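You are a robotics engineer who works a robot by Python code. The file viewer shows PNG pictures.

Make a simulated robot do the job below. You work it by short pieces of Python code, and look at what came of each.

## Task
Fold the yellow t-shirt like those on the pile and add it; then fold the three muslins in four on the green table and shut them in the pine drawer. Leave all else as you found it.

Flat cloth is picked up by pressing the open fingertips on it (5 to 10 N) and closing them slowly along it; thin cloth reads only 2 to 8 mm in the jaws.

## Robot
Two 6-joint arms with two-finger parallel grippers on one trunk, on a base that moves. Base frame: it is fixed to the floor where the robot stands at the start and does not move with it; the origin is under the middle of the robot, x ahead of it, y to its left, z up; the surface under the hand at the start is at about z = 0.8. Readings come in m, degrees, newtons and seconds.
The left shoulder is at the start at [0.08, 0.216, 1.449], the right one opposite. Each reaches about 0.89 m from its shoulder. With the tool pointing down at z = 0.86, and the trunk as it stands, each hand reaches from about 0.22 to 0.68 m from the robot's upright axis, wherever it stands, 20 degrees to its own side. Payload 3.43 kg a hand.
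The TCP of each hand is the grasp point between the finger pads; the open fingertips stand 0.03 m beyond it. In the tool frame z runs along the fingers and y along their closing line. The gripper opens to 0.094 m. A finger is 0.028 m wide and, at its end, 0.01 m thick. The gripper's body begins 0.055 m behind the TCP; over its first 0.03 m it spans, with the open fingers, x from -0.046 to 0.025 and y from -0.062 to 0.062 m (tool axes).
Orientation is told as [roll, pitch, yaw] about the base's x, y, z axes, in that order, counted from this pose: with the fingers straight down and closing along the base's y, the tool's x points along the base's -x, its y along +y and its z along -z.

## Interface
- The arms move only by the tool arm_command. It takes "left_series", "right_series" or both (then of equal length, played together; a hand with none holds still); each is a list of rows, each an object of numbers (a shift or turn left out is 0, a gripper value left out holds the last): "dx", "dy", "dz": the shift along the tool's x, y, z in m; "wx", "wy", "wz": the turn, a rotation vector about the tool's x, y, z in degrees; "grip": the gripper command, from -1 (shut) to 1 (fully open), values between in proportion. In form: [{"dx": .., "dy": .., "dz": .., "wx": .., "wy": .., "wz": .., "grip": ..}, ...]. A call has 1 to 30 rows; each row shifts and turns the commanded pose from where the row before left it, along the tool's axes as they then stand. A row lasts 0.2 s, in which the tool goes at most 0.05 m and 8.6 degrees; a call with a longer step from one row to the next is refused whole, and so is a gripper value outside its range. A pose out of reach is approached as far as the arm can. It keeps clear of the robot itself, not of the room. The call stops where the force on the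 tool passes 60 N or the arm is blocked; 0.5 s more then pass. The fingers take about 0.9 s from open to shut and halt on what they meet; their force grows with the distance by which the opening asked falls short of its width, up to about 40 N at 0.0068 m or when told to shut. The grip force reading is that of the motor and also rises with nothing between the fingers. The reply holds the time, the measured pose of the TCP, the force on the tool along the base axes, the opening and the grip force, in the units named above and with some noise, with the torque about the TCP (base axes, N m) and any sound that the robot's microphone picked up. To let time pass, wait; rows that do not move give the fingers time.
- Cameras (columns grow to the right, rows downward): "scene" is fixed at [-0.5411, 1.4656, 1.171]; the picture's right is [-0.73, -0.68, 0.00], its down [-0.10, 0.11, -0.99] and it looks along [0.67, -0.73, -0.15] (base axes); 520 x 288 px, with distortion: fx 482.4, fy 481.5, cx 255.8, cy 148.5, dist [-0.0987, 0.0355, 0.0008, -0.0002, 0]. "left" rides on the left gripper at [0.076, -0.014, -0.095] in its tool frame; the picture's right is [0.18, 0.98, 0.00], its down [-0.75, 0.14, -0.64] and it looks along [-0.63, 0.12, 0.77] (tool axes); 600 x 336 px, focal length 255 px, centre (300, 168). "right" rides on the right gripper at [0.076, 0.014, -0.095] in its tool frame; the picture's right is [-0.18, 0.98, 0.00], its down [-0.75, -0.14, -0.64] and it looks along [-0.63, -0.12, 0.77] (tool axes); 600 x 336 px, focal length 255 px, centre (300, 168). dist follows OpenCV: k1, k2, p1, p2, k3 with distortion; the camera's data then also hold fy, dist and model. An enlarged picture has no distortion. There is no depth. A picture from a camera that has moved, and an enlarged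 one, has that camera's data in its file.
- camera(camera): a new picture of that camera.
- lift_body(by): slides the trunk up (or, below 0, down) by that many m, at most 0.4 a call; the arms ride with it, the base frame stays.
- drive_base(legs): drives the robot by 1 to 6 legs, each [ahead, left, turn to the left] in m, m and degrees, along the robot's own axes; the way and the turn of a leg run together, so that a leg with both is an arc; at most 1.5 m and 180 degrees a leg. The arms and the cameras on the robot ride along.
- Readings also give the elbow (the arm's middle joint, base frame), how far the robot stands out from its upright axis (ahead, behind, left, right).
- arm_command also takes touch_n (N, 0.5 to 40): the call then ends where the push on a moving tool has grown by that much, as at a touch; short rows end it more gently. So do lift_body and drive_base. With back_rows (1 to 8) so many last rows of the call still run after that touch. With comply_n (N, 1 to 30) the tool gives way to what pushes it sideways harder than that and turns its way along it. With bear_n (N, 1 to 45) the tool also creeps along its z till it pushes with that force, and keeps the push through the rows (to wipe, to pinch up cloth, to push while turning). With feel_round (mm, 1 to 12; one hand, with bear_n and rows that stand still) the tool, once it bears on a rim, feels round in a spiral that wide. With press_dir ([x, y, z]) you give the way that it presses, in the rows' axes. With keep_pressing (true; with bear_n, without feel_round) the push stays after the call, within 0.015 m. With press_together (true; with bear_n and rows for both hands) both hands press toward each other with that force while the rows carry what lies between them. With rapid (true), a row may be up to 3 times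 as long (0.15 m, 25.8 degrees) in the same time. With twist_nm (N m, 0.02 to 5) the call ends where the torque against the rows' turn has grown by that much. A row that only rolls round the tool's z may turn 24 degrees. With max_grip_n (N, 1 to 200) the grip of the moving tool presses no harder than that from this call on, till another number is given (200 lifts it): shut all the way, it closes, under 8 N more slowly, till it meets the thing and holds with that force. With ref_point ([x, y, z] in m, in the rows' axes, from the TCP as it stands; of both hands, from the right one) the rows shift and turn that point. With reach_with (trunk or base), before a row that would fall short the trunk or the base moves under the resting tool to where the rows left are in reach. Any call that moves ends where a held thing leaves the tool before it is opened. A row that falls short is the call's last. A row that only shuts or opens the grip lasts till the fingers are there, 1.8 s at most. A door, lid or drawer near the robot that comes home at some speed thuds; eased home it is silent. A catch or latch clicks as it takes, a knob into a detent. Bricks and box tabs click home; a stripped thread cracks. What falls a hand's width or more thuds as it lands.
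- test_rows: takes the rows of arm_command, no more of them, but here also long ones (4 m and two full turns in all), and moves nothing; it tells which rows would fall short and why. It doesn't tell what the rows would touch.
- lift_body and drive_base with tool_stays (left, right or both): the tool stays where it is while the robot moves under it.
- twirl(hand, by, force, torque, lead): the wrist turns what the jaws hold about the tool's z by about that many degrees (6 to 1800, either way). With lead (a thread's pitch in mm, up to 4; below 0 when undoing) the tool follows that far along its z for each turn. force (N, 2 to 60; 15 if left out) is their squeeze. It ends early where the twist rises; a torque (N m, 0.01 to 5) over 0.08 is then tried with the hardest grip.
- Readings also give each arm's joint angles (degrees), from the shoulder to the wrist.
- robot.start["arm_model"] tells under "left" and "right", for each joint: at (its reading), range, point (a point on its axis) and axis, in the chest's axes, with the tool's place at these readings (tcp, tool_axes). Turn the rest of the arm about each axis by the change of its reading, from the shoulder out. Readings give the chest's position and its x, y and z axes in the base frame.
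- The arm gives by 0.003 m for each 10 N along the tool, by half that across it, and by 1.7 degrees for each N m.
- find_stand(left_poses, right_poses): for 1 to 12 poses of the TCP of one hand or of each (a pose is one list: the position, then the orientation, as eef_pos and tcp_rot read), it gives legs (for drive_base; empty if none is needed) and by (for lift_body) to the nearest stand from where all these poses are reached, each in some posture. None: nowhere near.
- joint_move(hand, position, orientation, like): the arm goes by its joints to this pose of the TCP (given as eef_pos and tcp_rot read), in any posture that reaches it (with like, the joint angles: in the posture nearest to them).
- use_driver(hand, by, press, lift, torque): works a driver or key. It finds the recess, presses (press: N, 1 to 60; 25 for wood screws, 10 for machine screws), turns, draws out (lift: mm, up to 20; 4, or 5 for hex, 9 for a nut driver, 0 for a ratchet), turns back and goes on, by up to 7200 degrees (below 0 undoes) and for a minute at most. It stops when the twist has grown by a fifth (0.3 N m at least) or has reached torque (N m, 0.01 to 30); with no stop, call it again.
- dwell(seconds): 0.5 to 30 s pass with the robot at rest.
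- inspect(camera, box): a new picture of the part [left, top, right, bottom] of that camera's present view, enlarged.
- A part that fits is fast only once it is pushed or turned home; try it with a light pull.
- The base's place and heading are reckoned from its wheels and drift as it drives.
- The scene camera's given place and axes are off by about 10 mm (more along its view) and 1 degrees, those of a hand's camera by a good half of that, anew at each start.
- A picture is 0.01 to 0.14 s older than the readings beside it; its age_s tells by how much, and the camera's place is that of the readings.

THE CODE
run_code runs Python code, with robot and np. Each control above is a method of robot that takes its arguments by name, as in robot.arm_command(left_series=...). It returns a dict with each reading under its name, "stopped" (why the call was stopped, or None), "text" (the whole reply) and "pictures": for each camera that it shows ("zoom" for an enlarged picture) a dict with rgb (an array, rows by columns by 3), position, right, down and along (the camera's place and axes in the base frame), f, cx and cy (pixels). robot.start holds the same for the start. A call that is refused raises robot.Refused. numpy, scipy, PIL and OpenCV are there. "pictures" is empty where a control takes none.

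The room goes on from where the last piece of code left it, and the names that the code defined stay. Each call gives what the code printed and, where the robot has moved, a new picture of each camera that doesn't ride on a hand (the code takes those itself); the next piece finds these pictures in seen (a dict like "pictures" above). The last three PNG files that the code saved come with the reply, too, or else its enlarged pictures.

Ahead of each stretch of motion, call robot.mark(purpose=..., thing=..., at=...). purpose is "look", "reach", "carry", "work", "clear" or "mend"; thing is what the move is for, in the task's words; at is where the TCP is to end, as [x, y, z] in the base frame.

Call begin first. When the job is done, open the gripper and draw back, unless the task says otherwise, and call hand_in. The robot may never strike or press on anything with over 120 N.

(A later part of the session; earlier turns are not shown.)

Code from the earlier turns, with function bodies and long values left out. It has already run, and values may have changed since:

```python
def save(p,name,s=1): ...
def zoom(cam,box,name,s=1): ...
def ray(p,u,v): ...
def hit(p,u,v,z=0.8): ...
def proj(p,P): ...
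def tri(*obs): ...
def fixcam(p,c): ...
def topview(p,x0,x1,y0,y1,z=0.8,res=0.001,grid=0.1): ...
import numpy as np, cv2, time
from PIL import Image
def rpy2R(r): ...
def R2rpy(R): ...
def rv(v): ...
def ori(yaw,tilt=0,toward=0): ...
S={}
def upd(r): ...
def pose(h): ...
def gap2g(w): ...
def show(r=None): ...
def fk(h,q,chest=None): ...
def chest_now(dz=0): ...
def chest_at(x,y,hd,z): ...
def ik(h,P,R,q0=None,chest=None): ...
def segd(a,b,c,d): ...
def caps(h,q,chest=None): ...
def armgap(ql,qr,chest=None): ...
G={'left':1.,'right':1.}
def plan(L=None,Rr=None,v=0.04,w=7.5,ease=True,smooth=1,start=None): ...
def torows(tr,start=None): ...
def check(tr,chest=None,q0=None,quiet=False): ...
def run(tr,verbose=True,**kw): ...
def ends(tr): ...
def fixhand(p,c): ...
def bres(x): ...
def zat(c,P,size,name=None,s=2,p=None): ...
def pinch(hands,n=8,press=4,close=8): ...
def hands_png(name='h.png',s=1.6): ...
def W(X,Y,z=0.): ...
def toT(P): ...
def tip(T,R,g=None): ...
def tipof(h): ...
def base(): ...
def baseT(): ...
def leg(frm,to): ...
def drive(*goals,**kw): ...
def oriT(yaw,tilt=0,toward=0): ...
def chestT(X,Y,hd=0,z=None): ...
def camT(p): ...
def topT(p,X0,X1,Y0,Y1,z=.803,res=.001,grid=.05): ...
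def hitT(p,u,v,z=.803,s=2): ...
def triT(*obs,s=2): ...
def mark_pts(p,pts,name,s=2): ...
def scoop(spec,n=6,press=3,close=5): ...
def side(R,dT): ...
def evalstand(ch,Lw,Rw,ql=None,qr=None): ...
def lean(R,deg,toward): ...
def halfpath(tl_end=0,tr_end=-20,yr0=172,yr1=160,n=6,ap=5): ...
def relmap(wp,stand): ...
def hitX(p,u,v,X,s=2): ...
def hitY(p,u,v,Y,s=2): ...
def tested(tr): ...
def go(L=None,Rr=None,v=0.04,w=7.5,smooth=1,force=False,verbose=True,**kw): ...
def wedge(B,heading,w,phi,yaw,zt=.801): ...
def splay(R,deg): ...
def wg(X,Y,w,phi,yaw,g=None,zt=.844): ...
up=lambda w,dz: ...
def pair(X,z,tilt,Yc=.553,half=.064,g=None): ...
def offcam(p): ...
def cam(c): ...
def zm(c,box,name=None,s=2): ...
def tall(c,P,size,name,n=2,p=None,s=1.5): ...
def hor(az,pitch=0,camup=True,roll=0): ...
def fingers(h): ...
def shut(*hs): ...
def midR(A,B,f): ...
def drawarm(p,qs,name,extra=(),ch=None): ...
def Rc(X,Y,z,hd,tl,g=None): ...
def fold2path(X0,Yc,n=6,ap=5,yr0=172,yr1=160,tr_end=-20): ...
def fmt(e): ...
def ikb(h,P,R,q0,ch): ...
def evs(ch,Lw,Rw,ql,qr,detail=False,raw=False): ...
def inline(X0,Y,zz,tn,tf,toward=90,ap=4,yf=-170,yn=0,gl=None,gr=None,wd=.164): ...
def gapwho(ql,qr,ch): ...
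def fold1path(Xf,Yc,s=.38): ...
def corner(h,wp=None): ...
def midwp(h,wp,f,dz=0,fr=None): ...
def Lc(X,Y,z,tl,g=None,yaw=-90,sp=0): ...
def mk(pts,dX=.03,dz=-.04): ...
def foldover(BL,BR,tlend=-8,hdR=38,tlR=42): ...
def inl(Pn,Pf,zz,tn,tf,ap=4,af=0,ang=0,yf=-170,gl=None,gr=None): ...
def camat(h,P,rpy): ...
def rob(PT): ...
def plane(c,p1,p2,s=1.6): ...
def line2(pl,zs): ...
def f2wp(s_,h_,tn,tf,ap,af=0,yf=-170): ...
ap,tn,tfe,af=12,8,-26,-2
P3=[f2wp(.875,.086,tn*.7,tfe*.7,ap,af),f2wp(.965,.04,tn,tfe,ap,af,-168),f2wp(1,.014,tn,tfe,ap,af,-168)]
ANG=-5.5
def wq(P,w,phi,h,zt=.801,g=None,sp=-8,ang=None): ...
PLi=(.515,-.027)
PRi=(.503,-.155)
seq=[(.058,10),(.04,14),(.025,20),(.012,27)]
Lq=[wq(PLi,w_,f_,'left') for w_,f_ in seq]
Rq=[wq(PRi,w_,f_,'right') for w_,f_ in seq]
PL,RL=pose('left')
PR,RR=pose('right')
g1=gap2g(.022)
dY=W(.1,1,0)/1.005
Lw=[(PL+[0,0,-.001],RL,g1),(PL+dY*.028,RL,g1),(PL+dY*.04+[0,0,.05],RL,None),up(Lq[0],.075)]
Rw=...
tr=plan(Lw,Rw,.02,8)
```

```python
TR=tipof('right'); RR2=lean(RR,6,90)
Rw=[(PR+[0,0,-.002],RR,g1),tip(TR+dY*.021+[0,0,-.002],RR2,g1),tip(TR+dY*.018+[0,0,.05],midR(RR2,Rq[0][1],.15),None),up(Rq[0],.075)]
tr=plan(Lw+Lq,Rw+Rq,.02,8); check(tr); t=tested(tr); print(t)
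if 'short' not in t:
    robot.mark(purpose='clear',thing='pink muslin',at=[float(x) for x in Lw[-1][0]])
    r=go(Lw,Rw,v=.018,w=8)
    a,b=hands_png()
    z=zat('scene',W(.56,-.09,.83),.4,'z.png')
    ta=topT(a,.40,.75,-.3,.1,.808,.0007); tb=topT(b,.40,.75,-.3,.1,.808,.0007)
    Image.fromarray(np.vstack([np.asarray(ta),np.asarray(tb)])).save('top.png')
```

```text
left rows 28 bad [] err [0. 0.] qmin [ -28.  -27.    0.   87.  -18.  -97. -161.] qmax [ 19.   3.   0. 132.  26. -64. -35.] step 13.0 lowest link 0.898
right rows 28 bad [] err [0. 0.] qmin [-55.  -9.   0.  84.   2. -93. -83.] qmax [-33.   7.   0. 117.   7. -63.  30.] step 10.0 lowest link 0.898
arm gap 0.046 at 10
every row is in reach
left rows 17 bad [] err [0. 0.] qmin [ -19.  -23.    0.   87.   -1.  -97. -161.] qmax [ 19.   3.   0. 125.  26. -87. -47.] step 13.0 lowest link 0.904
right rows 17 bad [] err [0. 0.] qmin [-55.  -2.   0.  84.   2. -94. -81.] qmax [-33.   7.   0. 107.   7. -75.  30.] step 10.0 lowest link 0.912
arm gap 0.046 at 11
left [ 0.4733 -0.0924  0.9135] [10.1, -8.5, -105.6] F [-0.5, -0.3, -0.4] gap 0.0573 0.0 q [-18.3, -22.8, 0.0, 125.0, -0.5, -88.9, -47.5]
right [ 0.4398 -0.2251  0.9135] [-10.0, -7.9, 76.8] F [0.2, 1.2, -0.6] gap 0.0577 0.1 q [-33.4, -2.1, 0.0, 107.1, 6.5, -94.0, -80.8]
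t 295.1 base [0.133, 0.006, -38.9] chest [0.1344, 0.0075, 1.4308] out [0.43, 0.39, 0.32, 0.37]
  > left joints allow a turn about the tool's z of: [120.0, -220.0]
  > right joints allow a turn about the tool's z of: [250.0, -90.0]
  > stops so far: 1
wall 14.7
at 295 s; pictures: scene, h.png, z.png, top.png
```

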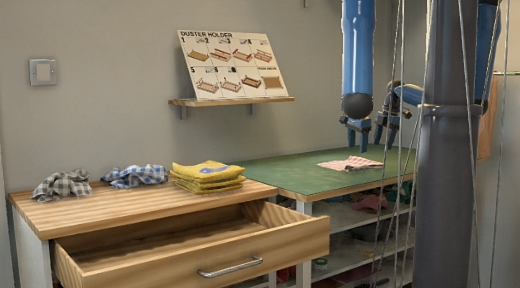

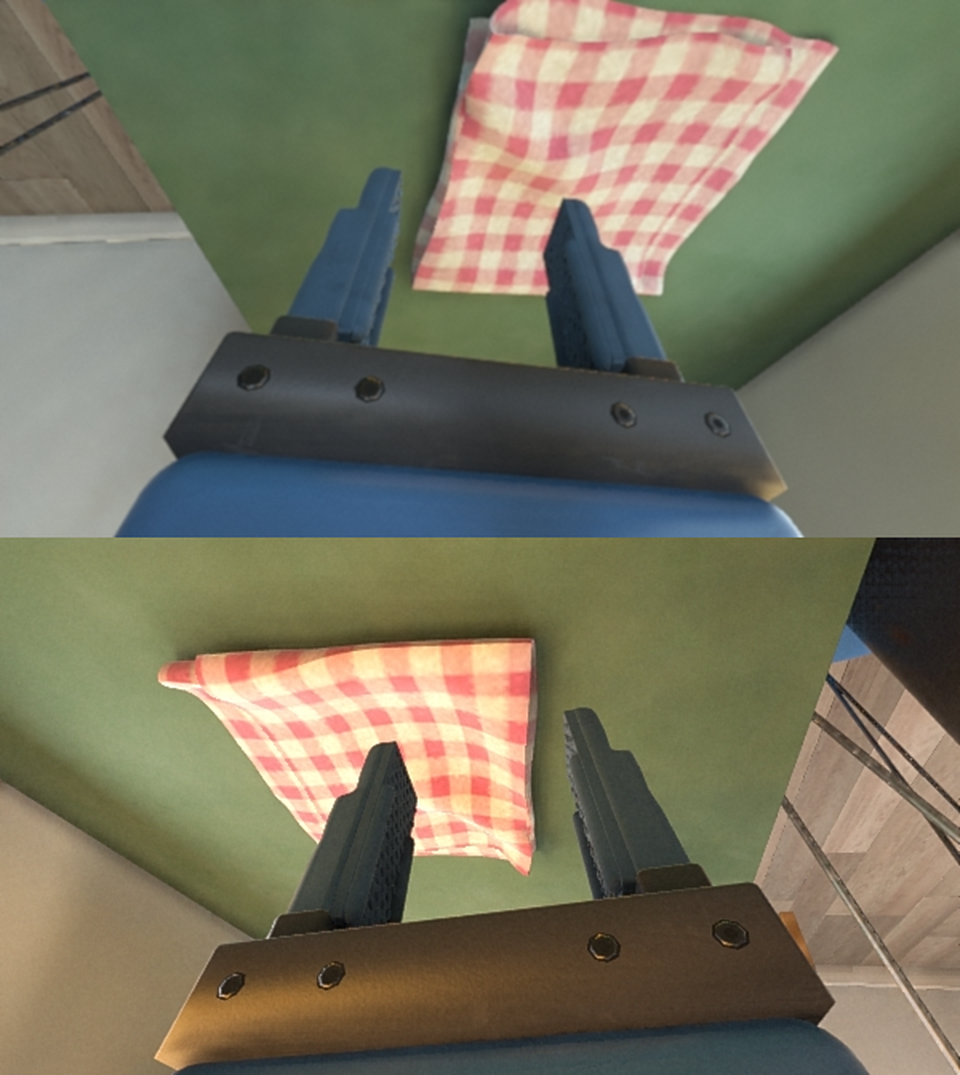

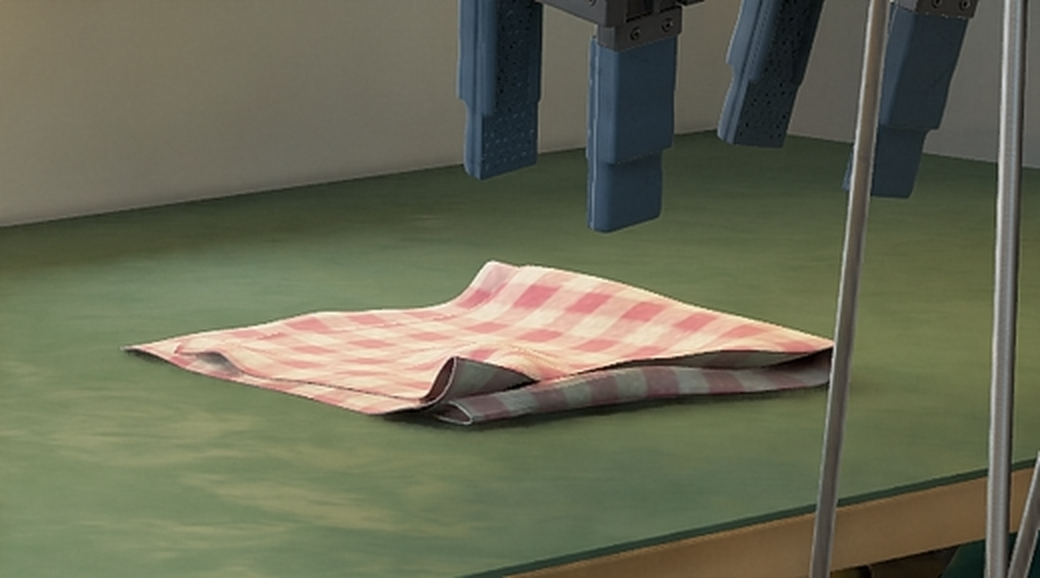

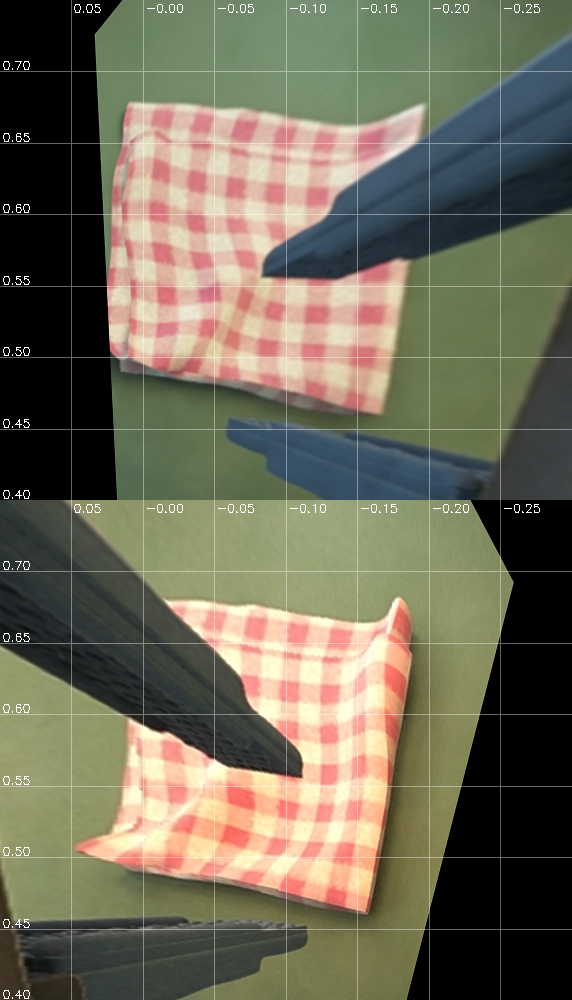

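```python
ANG=-9; PLi=(.523,-.0155); PRi=(.503,-.140)
l_=wq(PLi,.058,9,'left',.803,sp=-4); r_=wq(PRi,.058,9,'right',.803,sp=-4)
robot.mark(purpose='reach',thing='folded pink muslin',at=[float(x) for x in l_[0]])
r=go([up(l_,.025),l_],[up(r_,.025),r_],v=.02,w=5)
T0={h:np.array(S.get(h+'_wrist_torque',S.get(h+'_torque',[0,0,0]))) for h in('left','right')}
print([k for k in S if 'tor' in k.lower()]); print({k:S[k] for k in S if 'torq' in k.lower()})
r=upd(robot.arm_command(bear_n=6,left_series=[dict(grip=G['left'])]*4,right_series=[dict(grip=G['right'])]*4)); show(r)
print({k:S[k] for k in S if 'torq' in k.lower()})
def lowtip(h):
    P,R=pose(h); w=S[h+'_finger_gap']/2
    return [round(float(min((P+R@np.array([x,s*y,.03]))[2] for x in(-.012,.012) for y in(w,w+.0075))),4) for s in(-1,1)]
print(lowtip('left'),lowtip('right'))
a,b=hands_png()
z=zat('scene',W(.5,-.07,.83),.25,'z.png')
```

```text
left rows 5 bad [] err [0. 0.] qmin [-18. -22.   0. 111.  -2. -87. -52.] qmax [-17. -21.   0. 122.  -1. -80. -49.] step 4.0 lowest link 0.905
right rows 5 bad [] err [0. 0.] qmin [-39.  -2.   0.  93.   1. -91. -78.] qmax [-36.  -1.   0. 104.   4. -82. -73.] step 4.0 lowest link 0.905
arm gap 0.045 at 4
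left [ 0.4842 -0.0829  0.8396] [8.9, -3.8, -108.1] F [-1.9, 0.3, 2.3] gap 0.0573 0.0 q [-16.6, -20.8, 0.0, 110.8, -2.5, -80.6, -51.9]
right [ 0.4431 -0.2059  0.839 ] [-9.1, -4.1, 73.2] F [1.2, 0.0, -0.1] gap 0.0577 0.0 q [-39.1, -1.3, 0.0, 93.2, 1.2, -81.9, -72.9]
t 296.5 base [0.133, 0.006, -38.9] chest [0.1342, 0.0075, 1.4308] out [0.42, 0.39, 0.32, 0.37]
  > left joints allow a turn about the tool's z of: [120.0, -220.0]
  > right joints allow a turn about the tool's z of: [240.0, -100.0]
  > stops so far: 1
wall 3.9
['left_torque', 'right_torque']
{'left_torque': [-0.27, -0.21, -0.05], 'right_torque': [-0.09, 0.16, 0.05]}
left [ 0.4838 -0.0823  0.8366] [9.0, -3.9, -108.1] F [-1.7, -0.2, 2.2] gap 0.0573 0.0 q [-16.6, -20.8, 0.0, 110.2, -2.5, -80.0, -51.9]
right [ 0.4432 -0.206   0.8368] [-8.7, -4.0, 73.1] F [-0.8, 2.0, 6.4] gap 0.0581 0.1 q [-39.0, -1.0, 0.0, 92.4, 1.3, -81.9, -73.0]
t 297.5 base [0.1329, 0.0061, -38.9] chest [0.1338, 0.008, 1.4308] out [0.42, 0.39, 0.32, 0.37]
  > left joints allow a turn about the tool's z of: [120.0, -220.0]
  > right joints allow a turn about the tool's z of: [240.0, -100.0]
  > stops so far: 1
{'left_torque': [-0.1, -0.21, -0.04], 'right_torque': [0.0, 0.28, -0.03]}
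[0.8006, 0.8107] [0.8108, 0.8009]
at 298 s; pictures: scene, h.png, z.png
```

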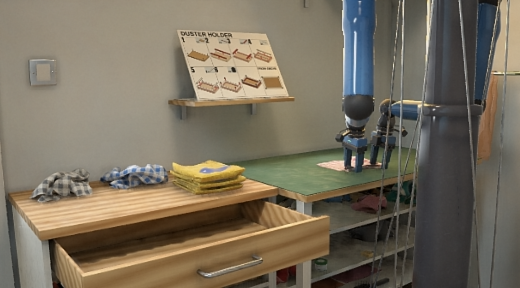

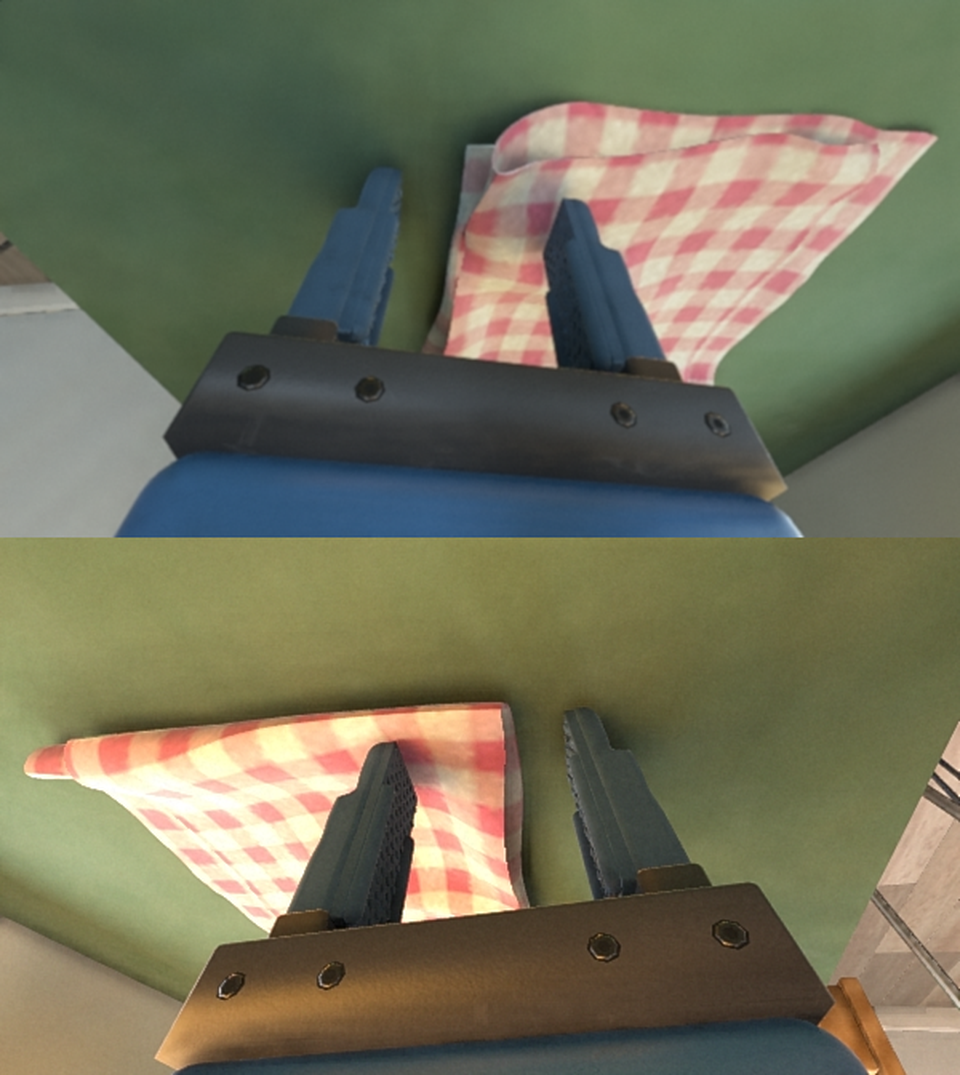

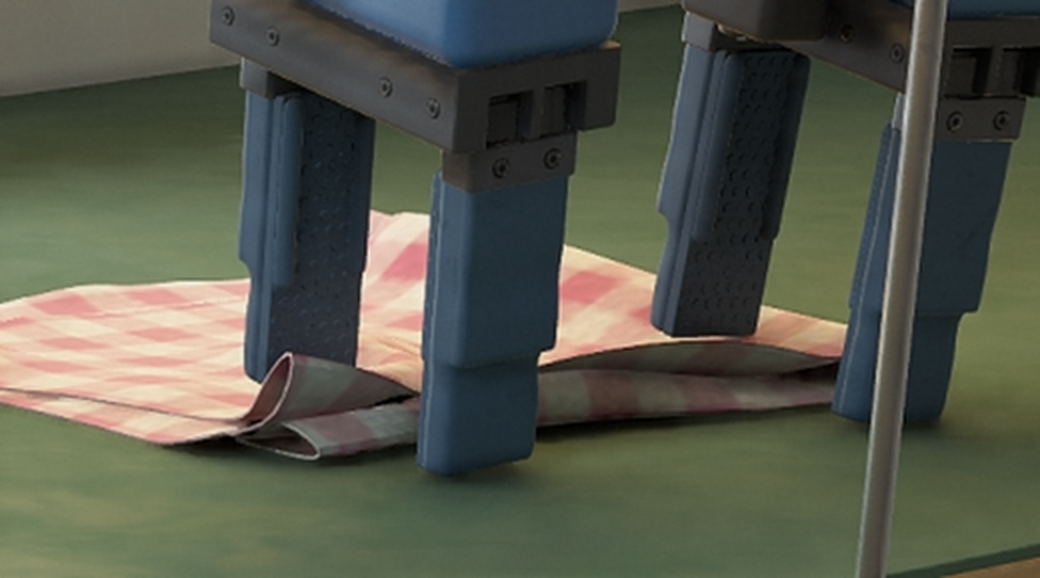

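```python
def rollscoop(PLi,PRi,zt=.8008,t=.0055,n=7,sp=-4):
    ws=[.058,.058,.058,.05,.042,.034,.027,.02,.014,.009,.006,.006]
    ph=[np.degrees(np.arcsin(t/.0655))]*3+[min(24,np.degrees(np.arcsin((t+(.0 if w_>.03 else (.03-w_)*.08))/(w_+.0075)))) for w_ in ws[3:]]
    for i in range(1,len(ph)): ph[i]=min(ph[i],ph[i-1]+5)
    tr={}
    for h,P in (('left',PLi),('right',PRi)):
        tr[h]=[wq(P,w_,f_,h,zt,g=(gap2g(ws[i+1]) if i+1<len(ws)-2 else -1.),sp=sp) for i,(w_,f_) in enumerate(zip(ws,ph))]
    print(np.round(ph,1)); ok,_=check(tr); t_=tested(tr)
    if 'short' in t_ or not ok: print(t_); return
    r=run(tr,bear_n=n)
    if r['stopped']:
        print('stopped',r['stopped']); r=shut('left','right')
    return r
robot.mark(purpose='reach',thing='folded pink muslin',at=[float(x) for x in l_[0]])
r=rollscoop(PLi,PRi)
print(lowtip('left'),lowtip('right'))
a,b=hands_png()
z=zat('scene',W(.5,-.07,.83),.25,'z.png')
```

```text
[ 4.8  4.8  4.8  5.5  6.4  7.6  9.6 13.2 18.2 23.2 24.  24. ]
left rows 12 bad [] err [0. 0.] qmin [-22. -24.   0. 108. -15. -84. -55.] qmax [-14. -19.   0. 110.   0. -65. -43.] step 5.0 lowest link 0.891
right rows 12 bad [] err [0. 0.] qmin [-41.  -6.   0.  89.  -4. -85. -74.] qmax [-38.   2.   0.  94.   2. -64. -70.] step 6.0 lowest link 0.891
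arm gap 0.045 at 0
left [ 0.5003 -0.0881  0.8329] [23.9, -3.5, -109.2] F [-4.9, 0.5, 3.8] gap 0.0027 18.1 q [-22.6, -24.1, 0.0, 109.0, -14.8, -65.4, -42.9]
right [ 0.46   -0.2106  0.8357] [-24.9, -3.6, 74.3] F [-2.0, 3.1, 4.1] gap 0.0105 37.7 q [-41.1, -6.1, 0.0, 94.6, -4.7, -63.8, -70.3]
t 301.0 base [0.133, 0.006, -38.9] chest [0.1328, 0.0082, 1.4308] out [0.42, 0.39, 0.32, 0.37]
  > left joints allow a turn about the tool's z of: [130.0, -210.0]
  > right joints allow a turn about the tool's z of: [240.0, -100.0]
  > stops so far: 1
wall 24.5
[0.8012, 0.8053] [0.81, 0.8024]
at 301 s; pictures: scene, h.png, z.png
```

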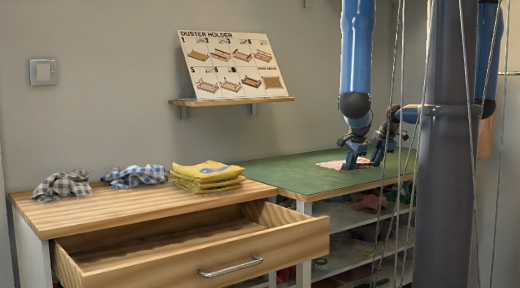

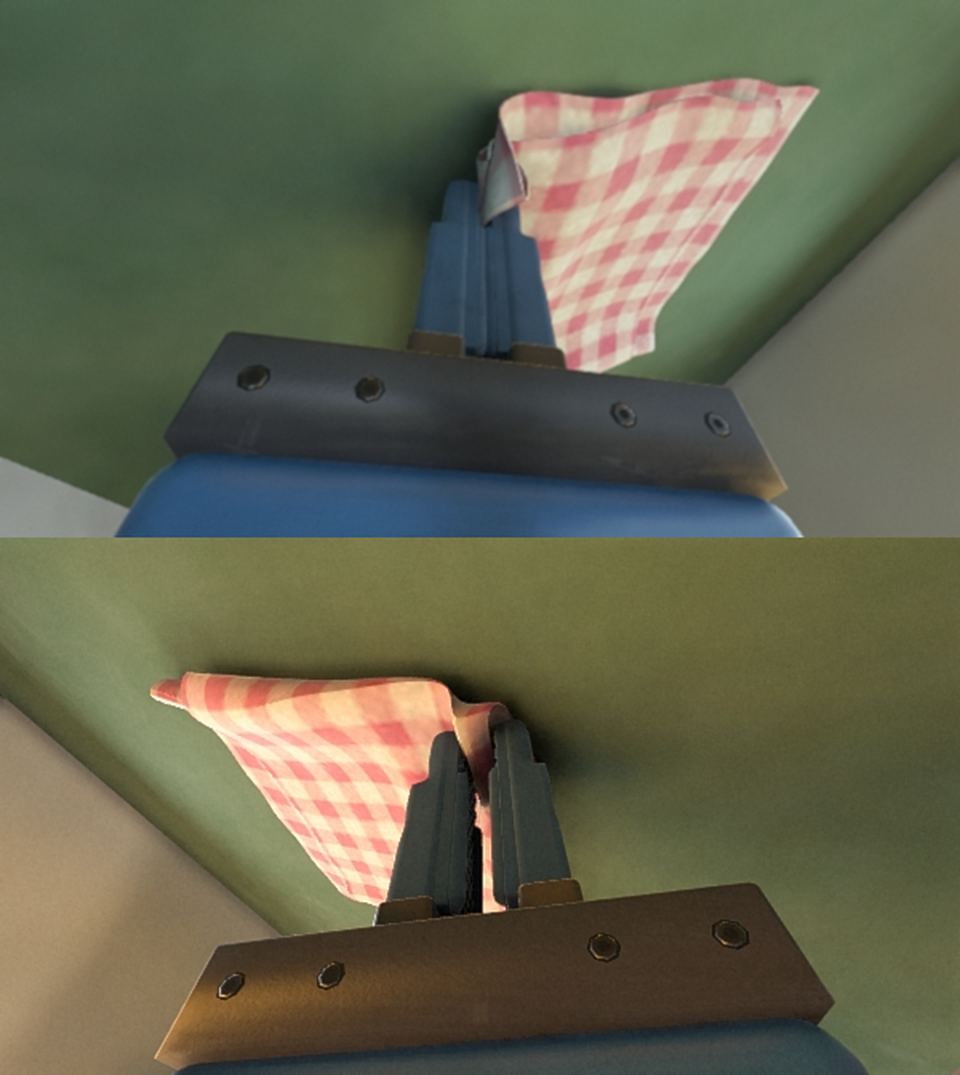

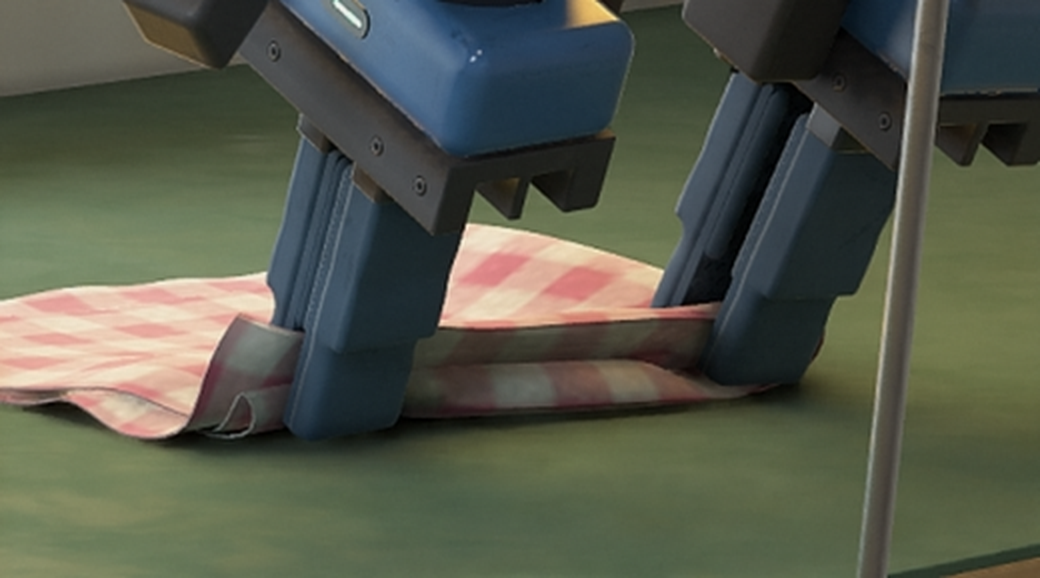

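```python
ST4=(-.05,.755,0)
TL=toT(tipof('left')); TR=toT(tipof('right')); HALF=np.linalg.norm((TL-TR)[:2])/2; print(TL,TR,HALF)
def pr(X,Y,z_,tilt,ang=0,sp=-4,g=None,half=None):
    half=HALF if half is None else half
    n=np.array([-np.sin(np.radians(ang)),np.cos(np.radians(ang))])*half
    return tip(W(X+n[0],Y+n[1],z_),splay(oriT(-90+ang,tilt,ang),sp),g),tip(W(X-n[0],Y-n[1],z_),splay(oriT(90+ang,tilt,ang),sp),g)
c=(TL+TR)/2; b0=baseT(); hd=b0[2]; end=b0[:2]+.46*np.array([np.cos(np.radians(hd)),np.sin(np.radians(hd))])
P=[pr(c[0]+.005,c[1],.85,22,-9),pr(c[0]+.03,c[1]-.01,.93,18,-11),pr(c[0]+.04,c[1]-.05,1.01,16,-18),pr(end[0],end[1],1.04,14,hd)]
robot.mark(purpose='carry',thing='folded pink muslin',at=[float(x) for x in P[-1][0][0]])
r=go([x[0] for x in P],[x[1] for x in P],v=.028,w=5)
a,b=hands_png()
z=zat('scene',W(end[0],end[1],.95),.45,'z.png')
```

```text
[ 0.5195 -0.0153  0.8055] [ 0.4993 -0.1384  0.8085] 0.062407540664550995
left rows 13 bad [10, 11, 12] err [4.6 2.8] qmin [ -23.  -24.    0.  114.  -13. -114.  -68.] qmax [-14.   7.   0. 131.  -2. -71. -46.] step 6.0 lowest link 0.918
right rows 13 bad [11, 12] err [4.6 2.8] qmin [ -41.   -5.    0.   98.   -4. -114.  -72.] qmax [-23.   9.   0. 124.  -2. -70. -69.] step 6.0 lowest link 0.919
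arm gap 0.043 at 9
left hand would fall short: row 11, 12 (row 11: joint 5 at its end (1 is at the shoulder); short by 0.01 m and 1.0 degrees; the last pose is in reach with the trunk moved by 0.05 m; with reach_with the robot looks for a place from which the rows are in reach)
right hand would fall short: row 12 (row 12: joint 5 at its end (1 is at the shoulder); short by 0.019 m and 3.0 degrees; the last pose is in reach with the trunk moved by 0.05 m; with reach_with the robot looks for a place from which the rows are in reach)
Traceback (most recent call last):
  File "code136", line 10, in <module>
    r=go([x[0] for x in P],[x[1] for x in P],v=.028,w=5)
  File "code44", line 12, in go
    raise Exception('plan not reachable')
Exception: plan not reachable
at 301 s; pictures: scene
```

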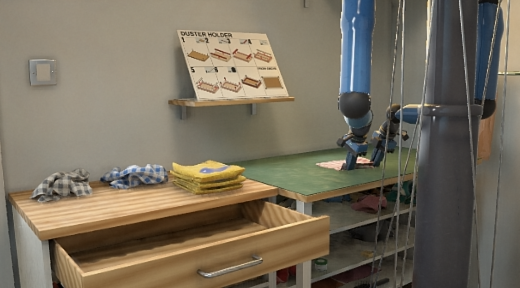

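```python
P=[pr(c[0]+.005,c[1],.85,24,-9),pr(c[0]+.03,c[1]-.01,.93,24,-11),pr(c[0]+.04,c[1]-.05,1.01,24,-18),pr(end[0],end[1],1.035,24,hd)]
r=go([x[0] for x in P],[x[1] for x in P],v=.028,w=5)
a,b=hands_png()
z=zat('scene',W(end[0],end[1],.95),.45,'z.png')
```

```text
left rows 12 bad [] err [0. 0.] qmin [ -26.  -24.    0.  114.  -14. -107.  -68.] qmax [-17.   2.   0. 134.  -7. -70. -45.] step 5.0 lowest link 0.919
right rows 12 bad [] err [0. 0.] qmin [ -41.   -6.    0.   99.   -7. -107.  -72.] qmax [-25.   3.   0. 128.  -4. -69. -69.] step 5.0 lowest link 0.92
arm gap 0.043 at 8
left [ 0.5226 -0.2256  1.0611] [24.0, -3.5, -130.7] F [-2.4, 0.7, -0.4] gap 0.0027 17.8 q [-25.8, 2.3, 0.0, 128.2, -6.9, -107.0, -68.5]
right [ 0.4434 -0.3265  1.0599] [-23.7, -3.5, 52.6] F [0.5, 1.5, -0.9] gap 0.0101 35.7 q [-25.4, 2.6, 0.0, 127.7, -6.6, -107.0, -68.8]
t 303.9 base [0.133, 0.006, -38.9] chest [0.1344, 0.0075, 1.4308] out [0.48, 0.39, 0.32, 0.37]
  > left joints allow a turn about the tool's z of: [100.0, -240.0]
  > right joints allow a turn about the tool's z of: [240.0, -100.0]
  > stops so far: 1
wall 21.5
at 305 s; pictures: scene, h.png, z.png
```

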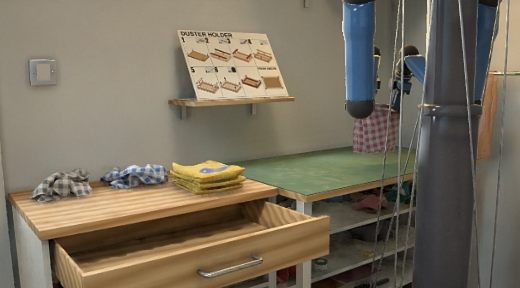

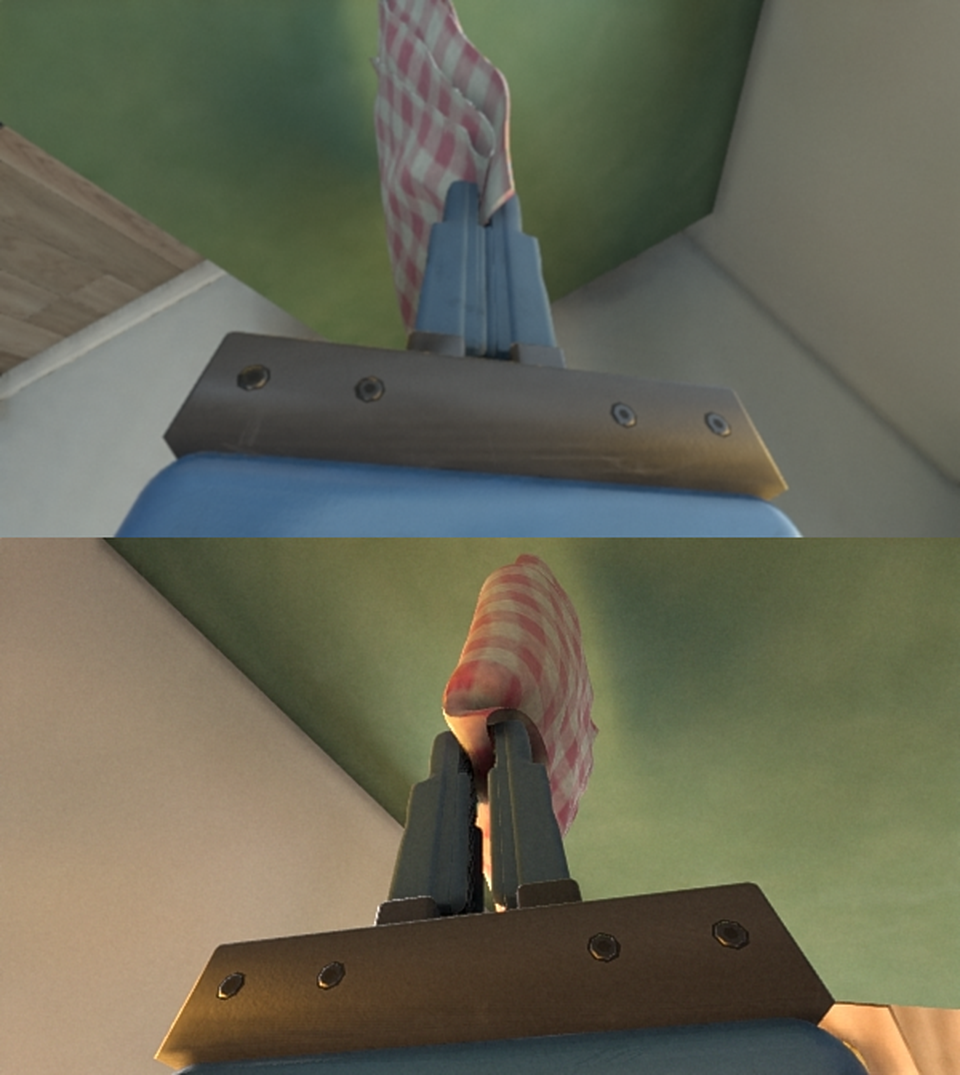

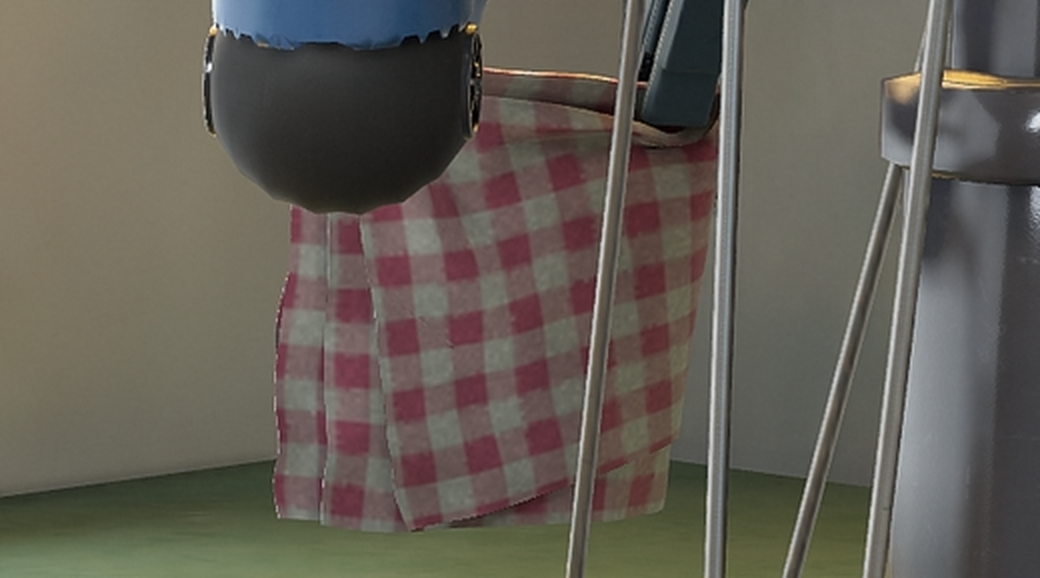

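```python
X,e=triT((z,412,528),(a,372*2/1.6,58*2/1.6)); print(X,e)
b0=baseT()
def robf(PT): return rv([0,0,-b0[2]])@(np.array(PT)-[b0[0],b0[1],0])
print('rear corner',robf(X),'tips',robf(toT(tipof('left'))),robf(toT(tipof('right'))))
for uv in [(278,517),(322,522),(412,528),(663,510),(360,215),(290,210),(718,140)]:
    o,d=ray(z,uv[0]/2,uv[1]/2); o=robf(toT(o)); d=rv([0,0,-b0[2]])@toT(d)
    print(uv,[ (o+d*(x-o[0])/d[0]).round(3) for x in (.445,.46,.475)])
```

```text
[ 0.5551 -0.1649  0.8454] [0.0033 0.0033]
rear corner [0.4629 0.0486 0.8454] tips [0.4608 0.0624 1.0337] [ 0.4624 -0.0619  1.0325]
(278, 517) [array([0.445, 0.113, 0.856]), array([0.46 , 0.108, 0.853]), array([0.475, 0.103, 0.851])]
(322, 522) [array([0.445, 0.093, 0.853]), array([0.46 , 0.088, 0.851]), array([0.475, 0.083, 0.848])]
(412, 528) [array([0.445, 0.052, 0.849]), array([0.46 , 0.046, 0.847]), array([0.475, 0.041, 0.844])]
(663, 510) [array([ 0.445, -0.064,  0.854]), array([ 0.46 , -0.07 ,  0.851]), array([ 0.475, -0.076,  0.849])]
(360, 215) [array([0.445, 0.078, 0.989]), array([0.46 , 0.073, 0.987]), array([0.475, 0.068, 0.986])]
(290, 210) [array([0.445, 0.11 , 0.992]), array([0.46 , 0.105, 0.99 ]), array([0.475, 0.1  , 0.989])]
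(718, 140) [array([ 0.445, -0.084,  1.019]), array([ 0.46 , -0.09 ,  1.017]), array([ 0.475, -0.096,  1.016])]
at 305 s; pictures: none, as the robot has not moved
```

```python
X,e=triT((z,663,510),(b,525*2/1.6,(557-537.6)*2/1.6)); print(robf(X),e)
X,e=triT((z,663,510),(b,490*2/1.6,(570-537.6)*2/1.6)); print(robf(X),e)
zr=zm('right',[240,0,400,200],'zr.png'); zl=zm('left',[200,0,360,200],'zl.png')
```

```text
[ 0.5048 -0.0844  0.8456] [0.0043 0.0043]
[ 0.5264 -0.0859  0.8458] [0.012 0.012]
at 305 s; pictures: zr.png, zl.png
```

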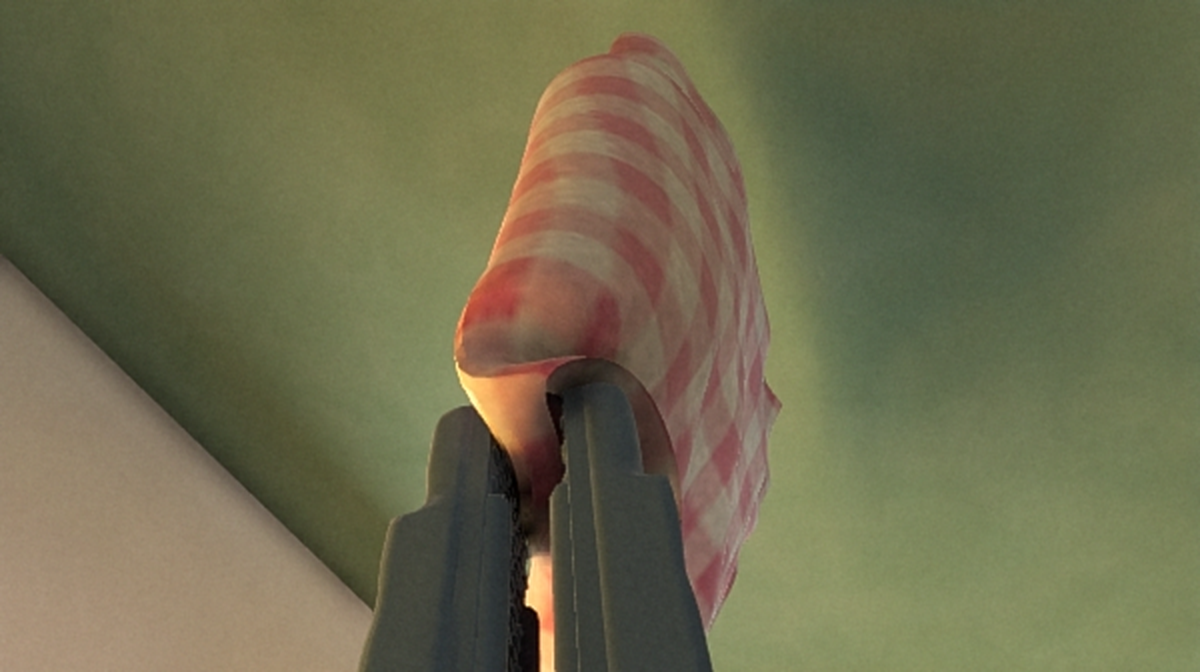

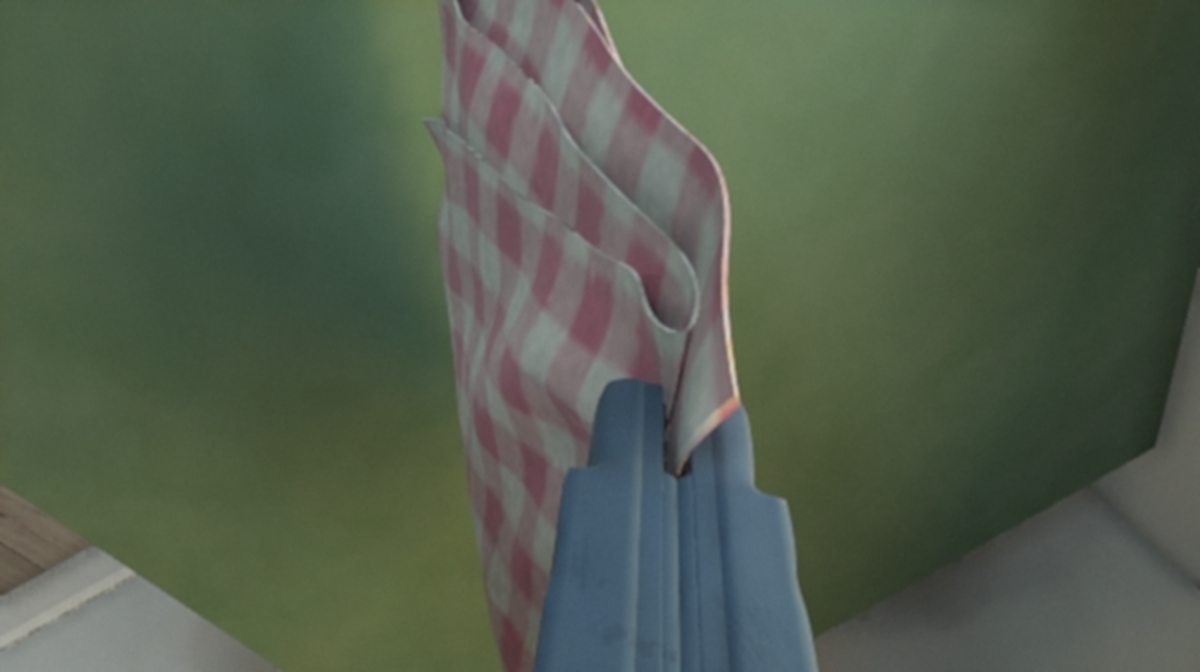

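```python
ST4=(-.05,.775,0)
robot.mark(purpose='carry',thing='folded pink muslin',at=[float(x) for x in W(.41,.775,1.06)])
r=drive((-.07,.22,-12),ST4); print(r['stopped'],toT(tipof('left')),toT(tipof('right')))
a,b=hands_png()
sc=cam('scene'); mark_pts(sc,fingers('left')+fingers('right'),'m.png')
```

```text
left [0.5247 0.7771 1.061 ] [24.0, -3.6, -100.3] F [-1.4, -0.5, -0.6] gap 0.0027 18.1 q [-25.8, 2.3, 0.0, 128.2, -6.9, -107.0, -68.5]
right [0.5076 0.6498 1.0597] [-23.7, -3.5, 83.1] F [-0.6, 0.5, -2.7] gap 0.0101 34.9 q [-25.4, 2.6, 0.0, 127.6, -6.6, -107.0, -68.8]
t 310.9 base [0.0732, 0.7839, -8.7] chest [0.0719, 0.7816, 1.4308] out [0.48, 0.4, 0.36, 0.37]
  > stops so far: 1
baseT [-0.0462  0.786   0.    ]
None [0.4133 0.8455 1.0336] [0.4155 0.7212 1.0323]
at 313 s; pictures: scene, h.png, m.png
```

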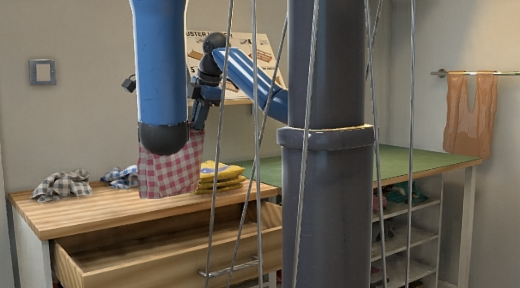

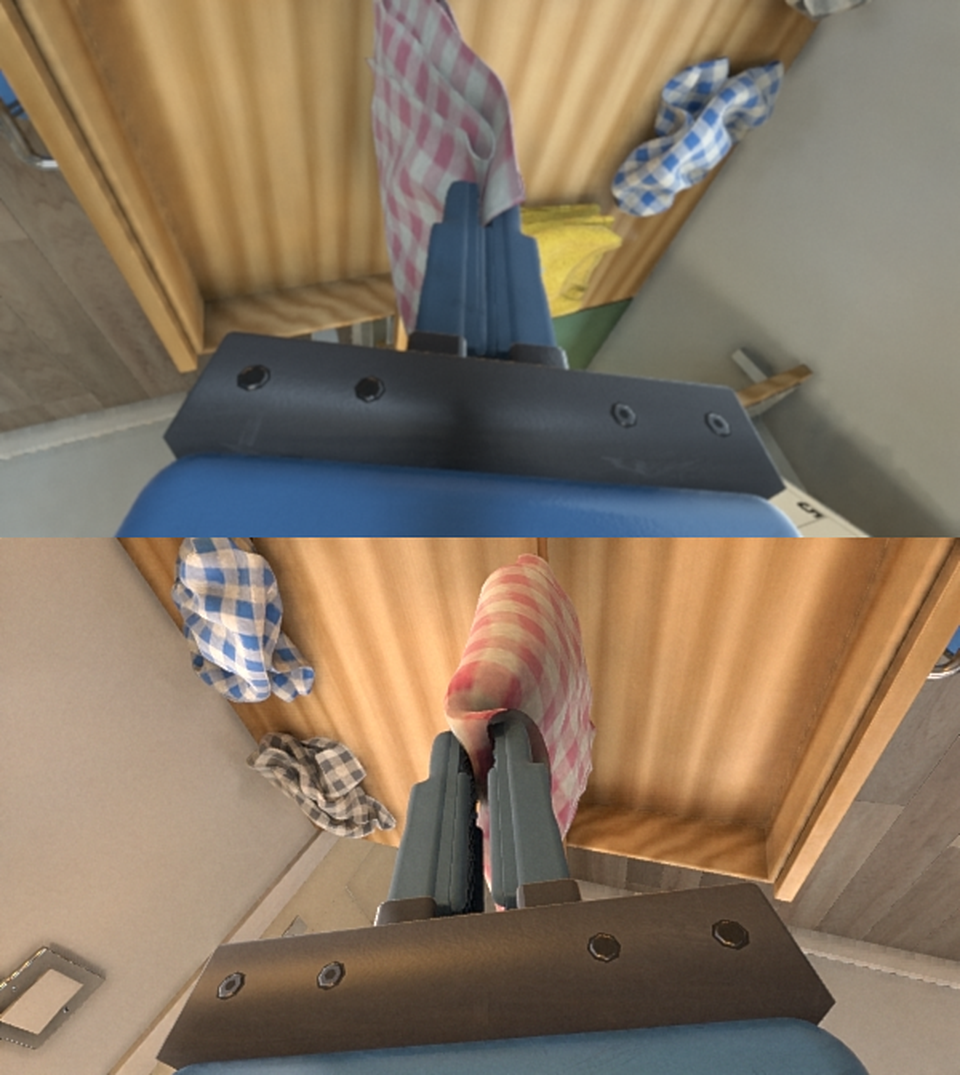

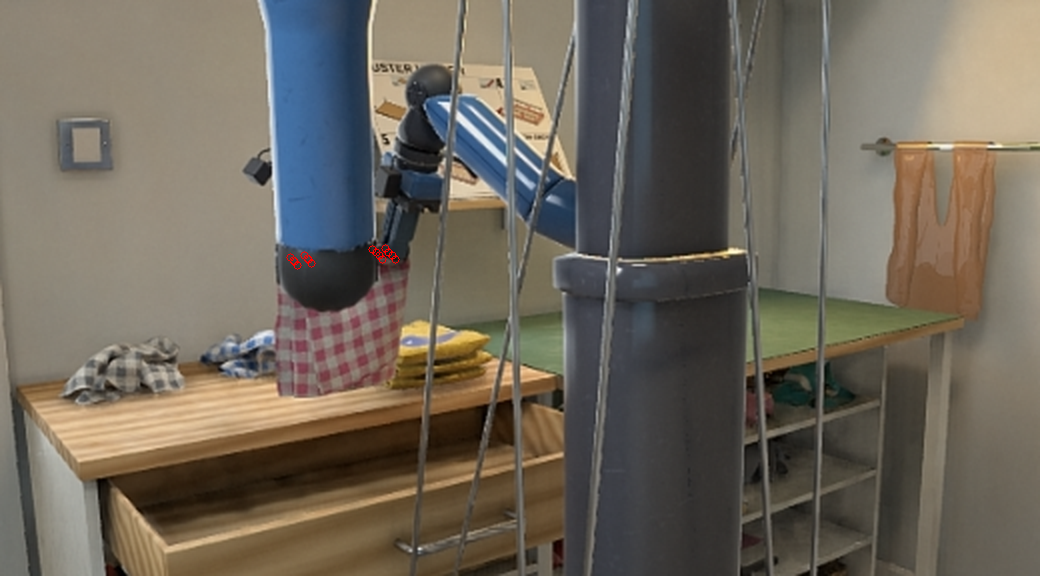

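```python
a=cam('left'); b=cam('right'); save(a,'a.png',2); save(b,'b.png',2)
ims=[np.hstack([np.asarray(topT(c_,.12,.52,.36,1.16,zz,.0014)) for c_ in (a,b)]) for zz in (.768,.665)]
Image.fromarray(np.vstack(ims)).save('top.png')
```

```text
at 314 s; pictures: a.png, b.png, top.png
```

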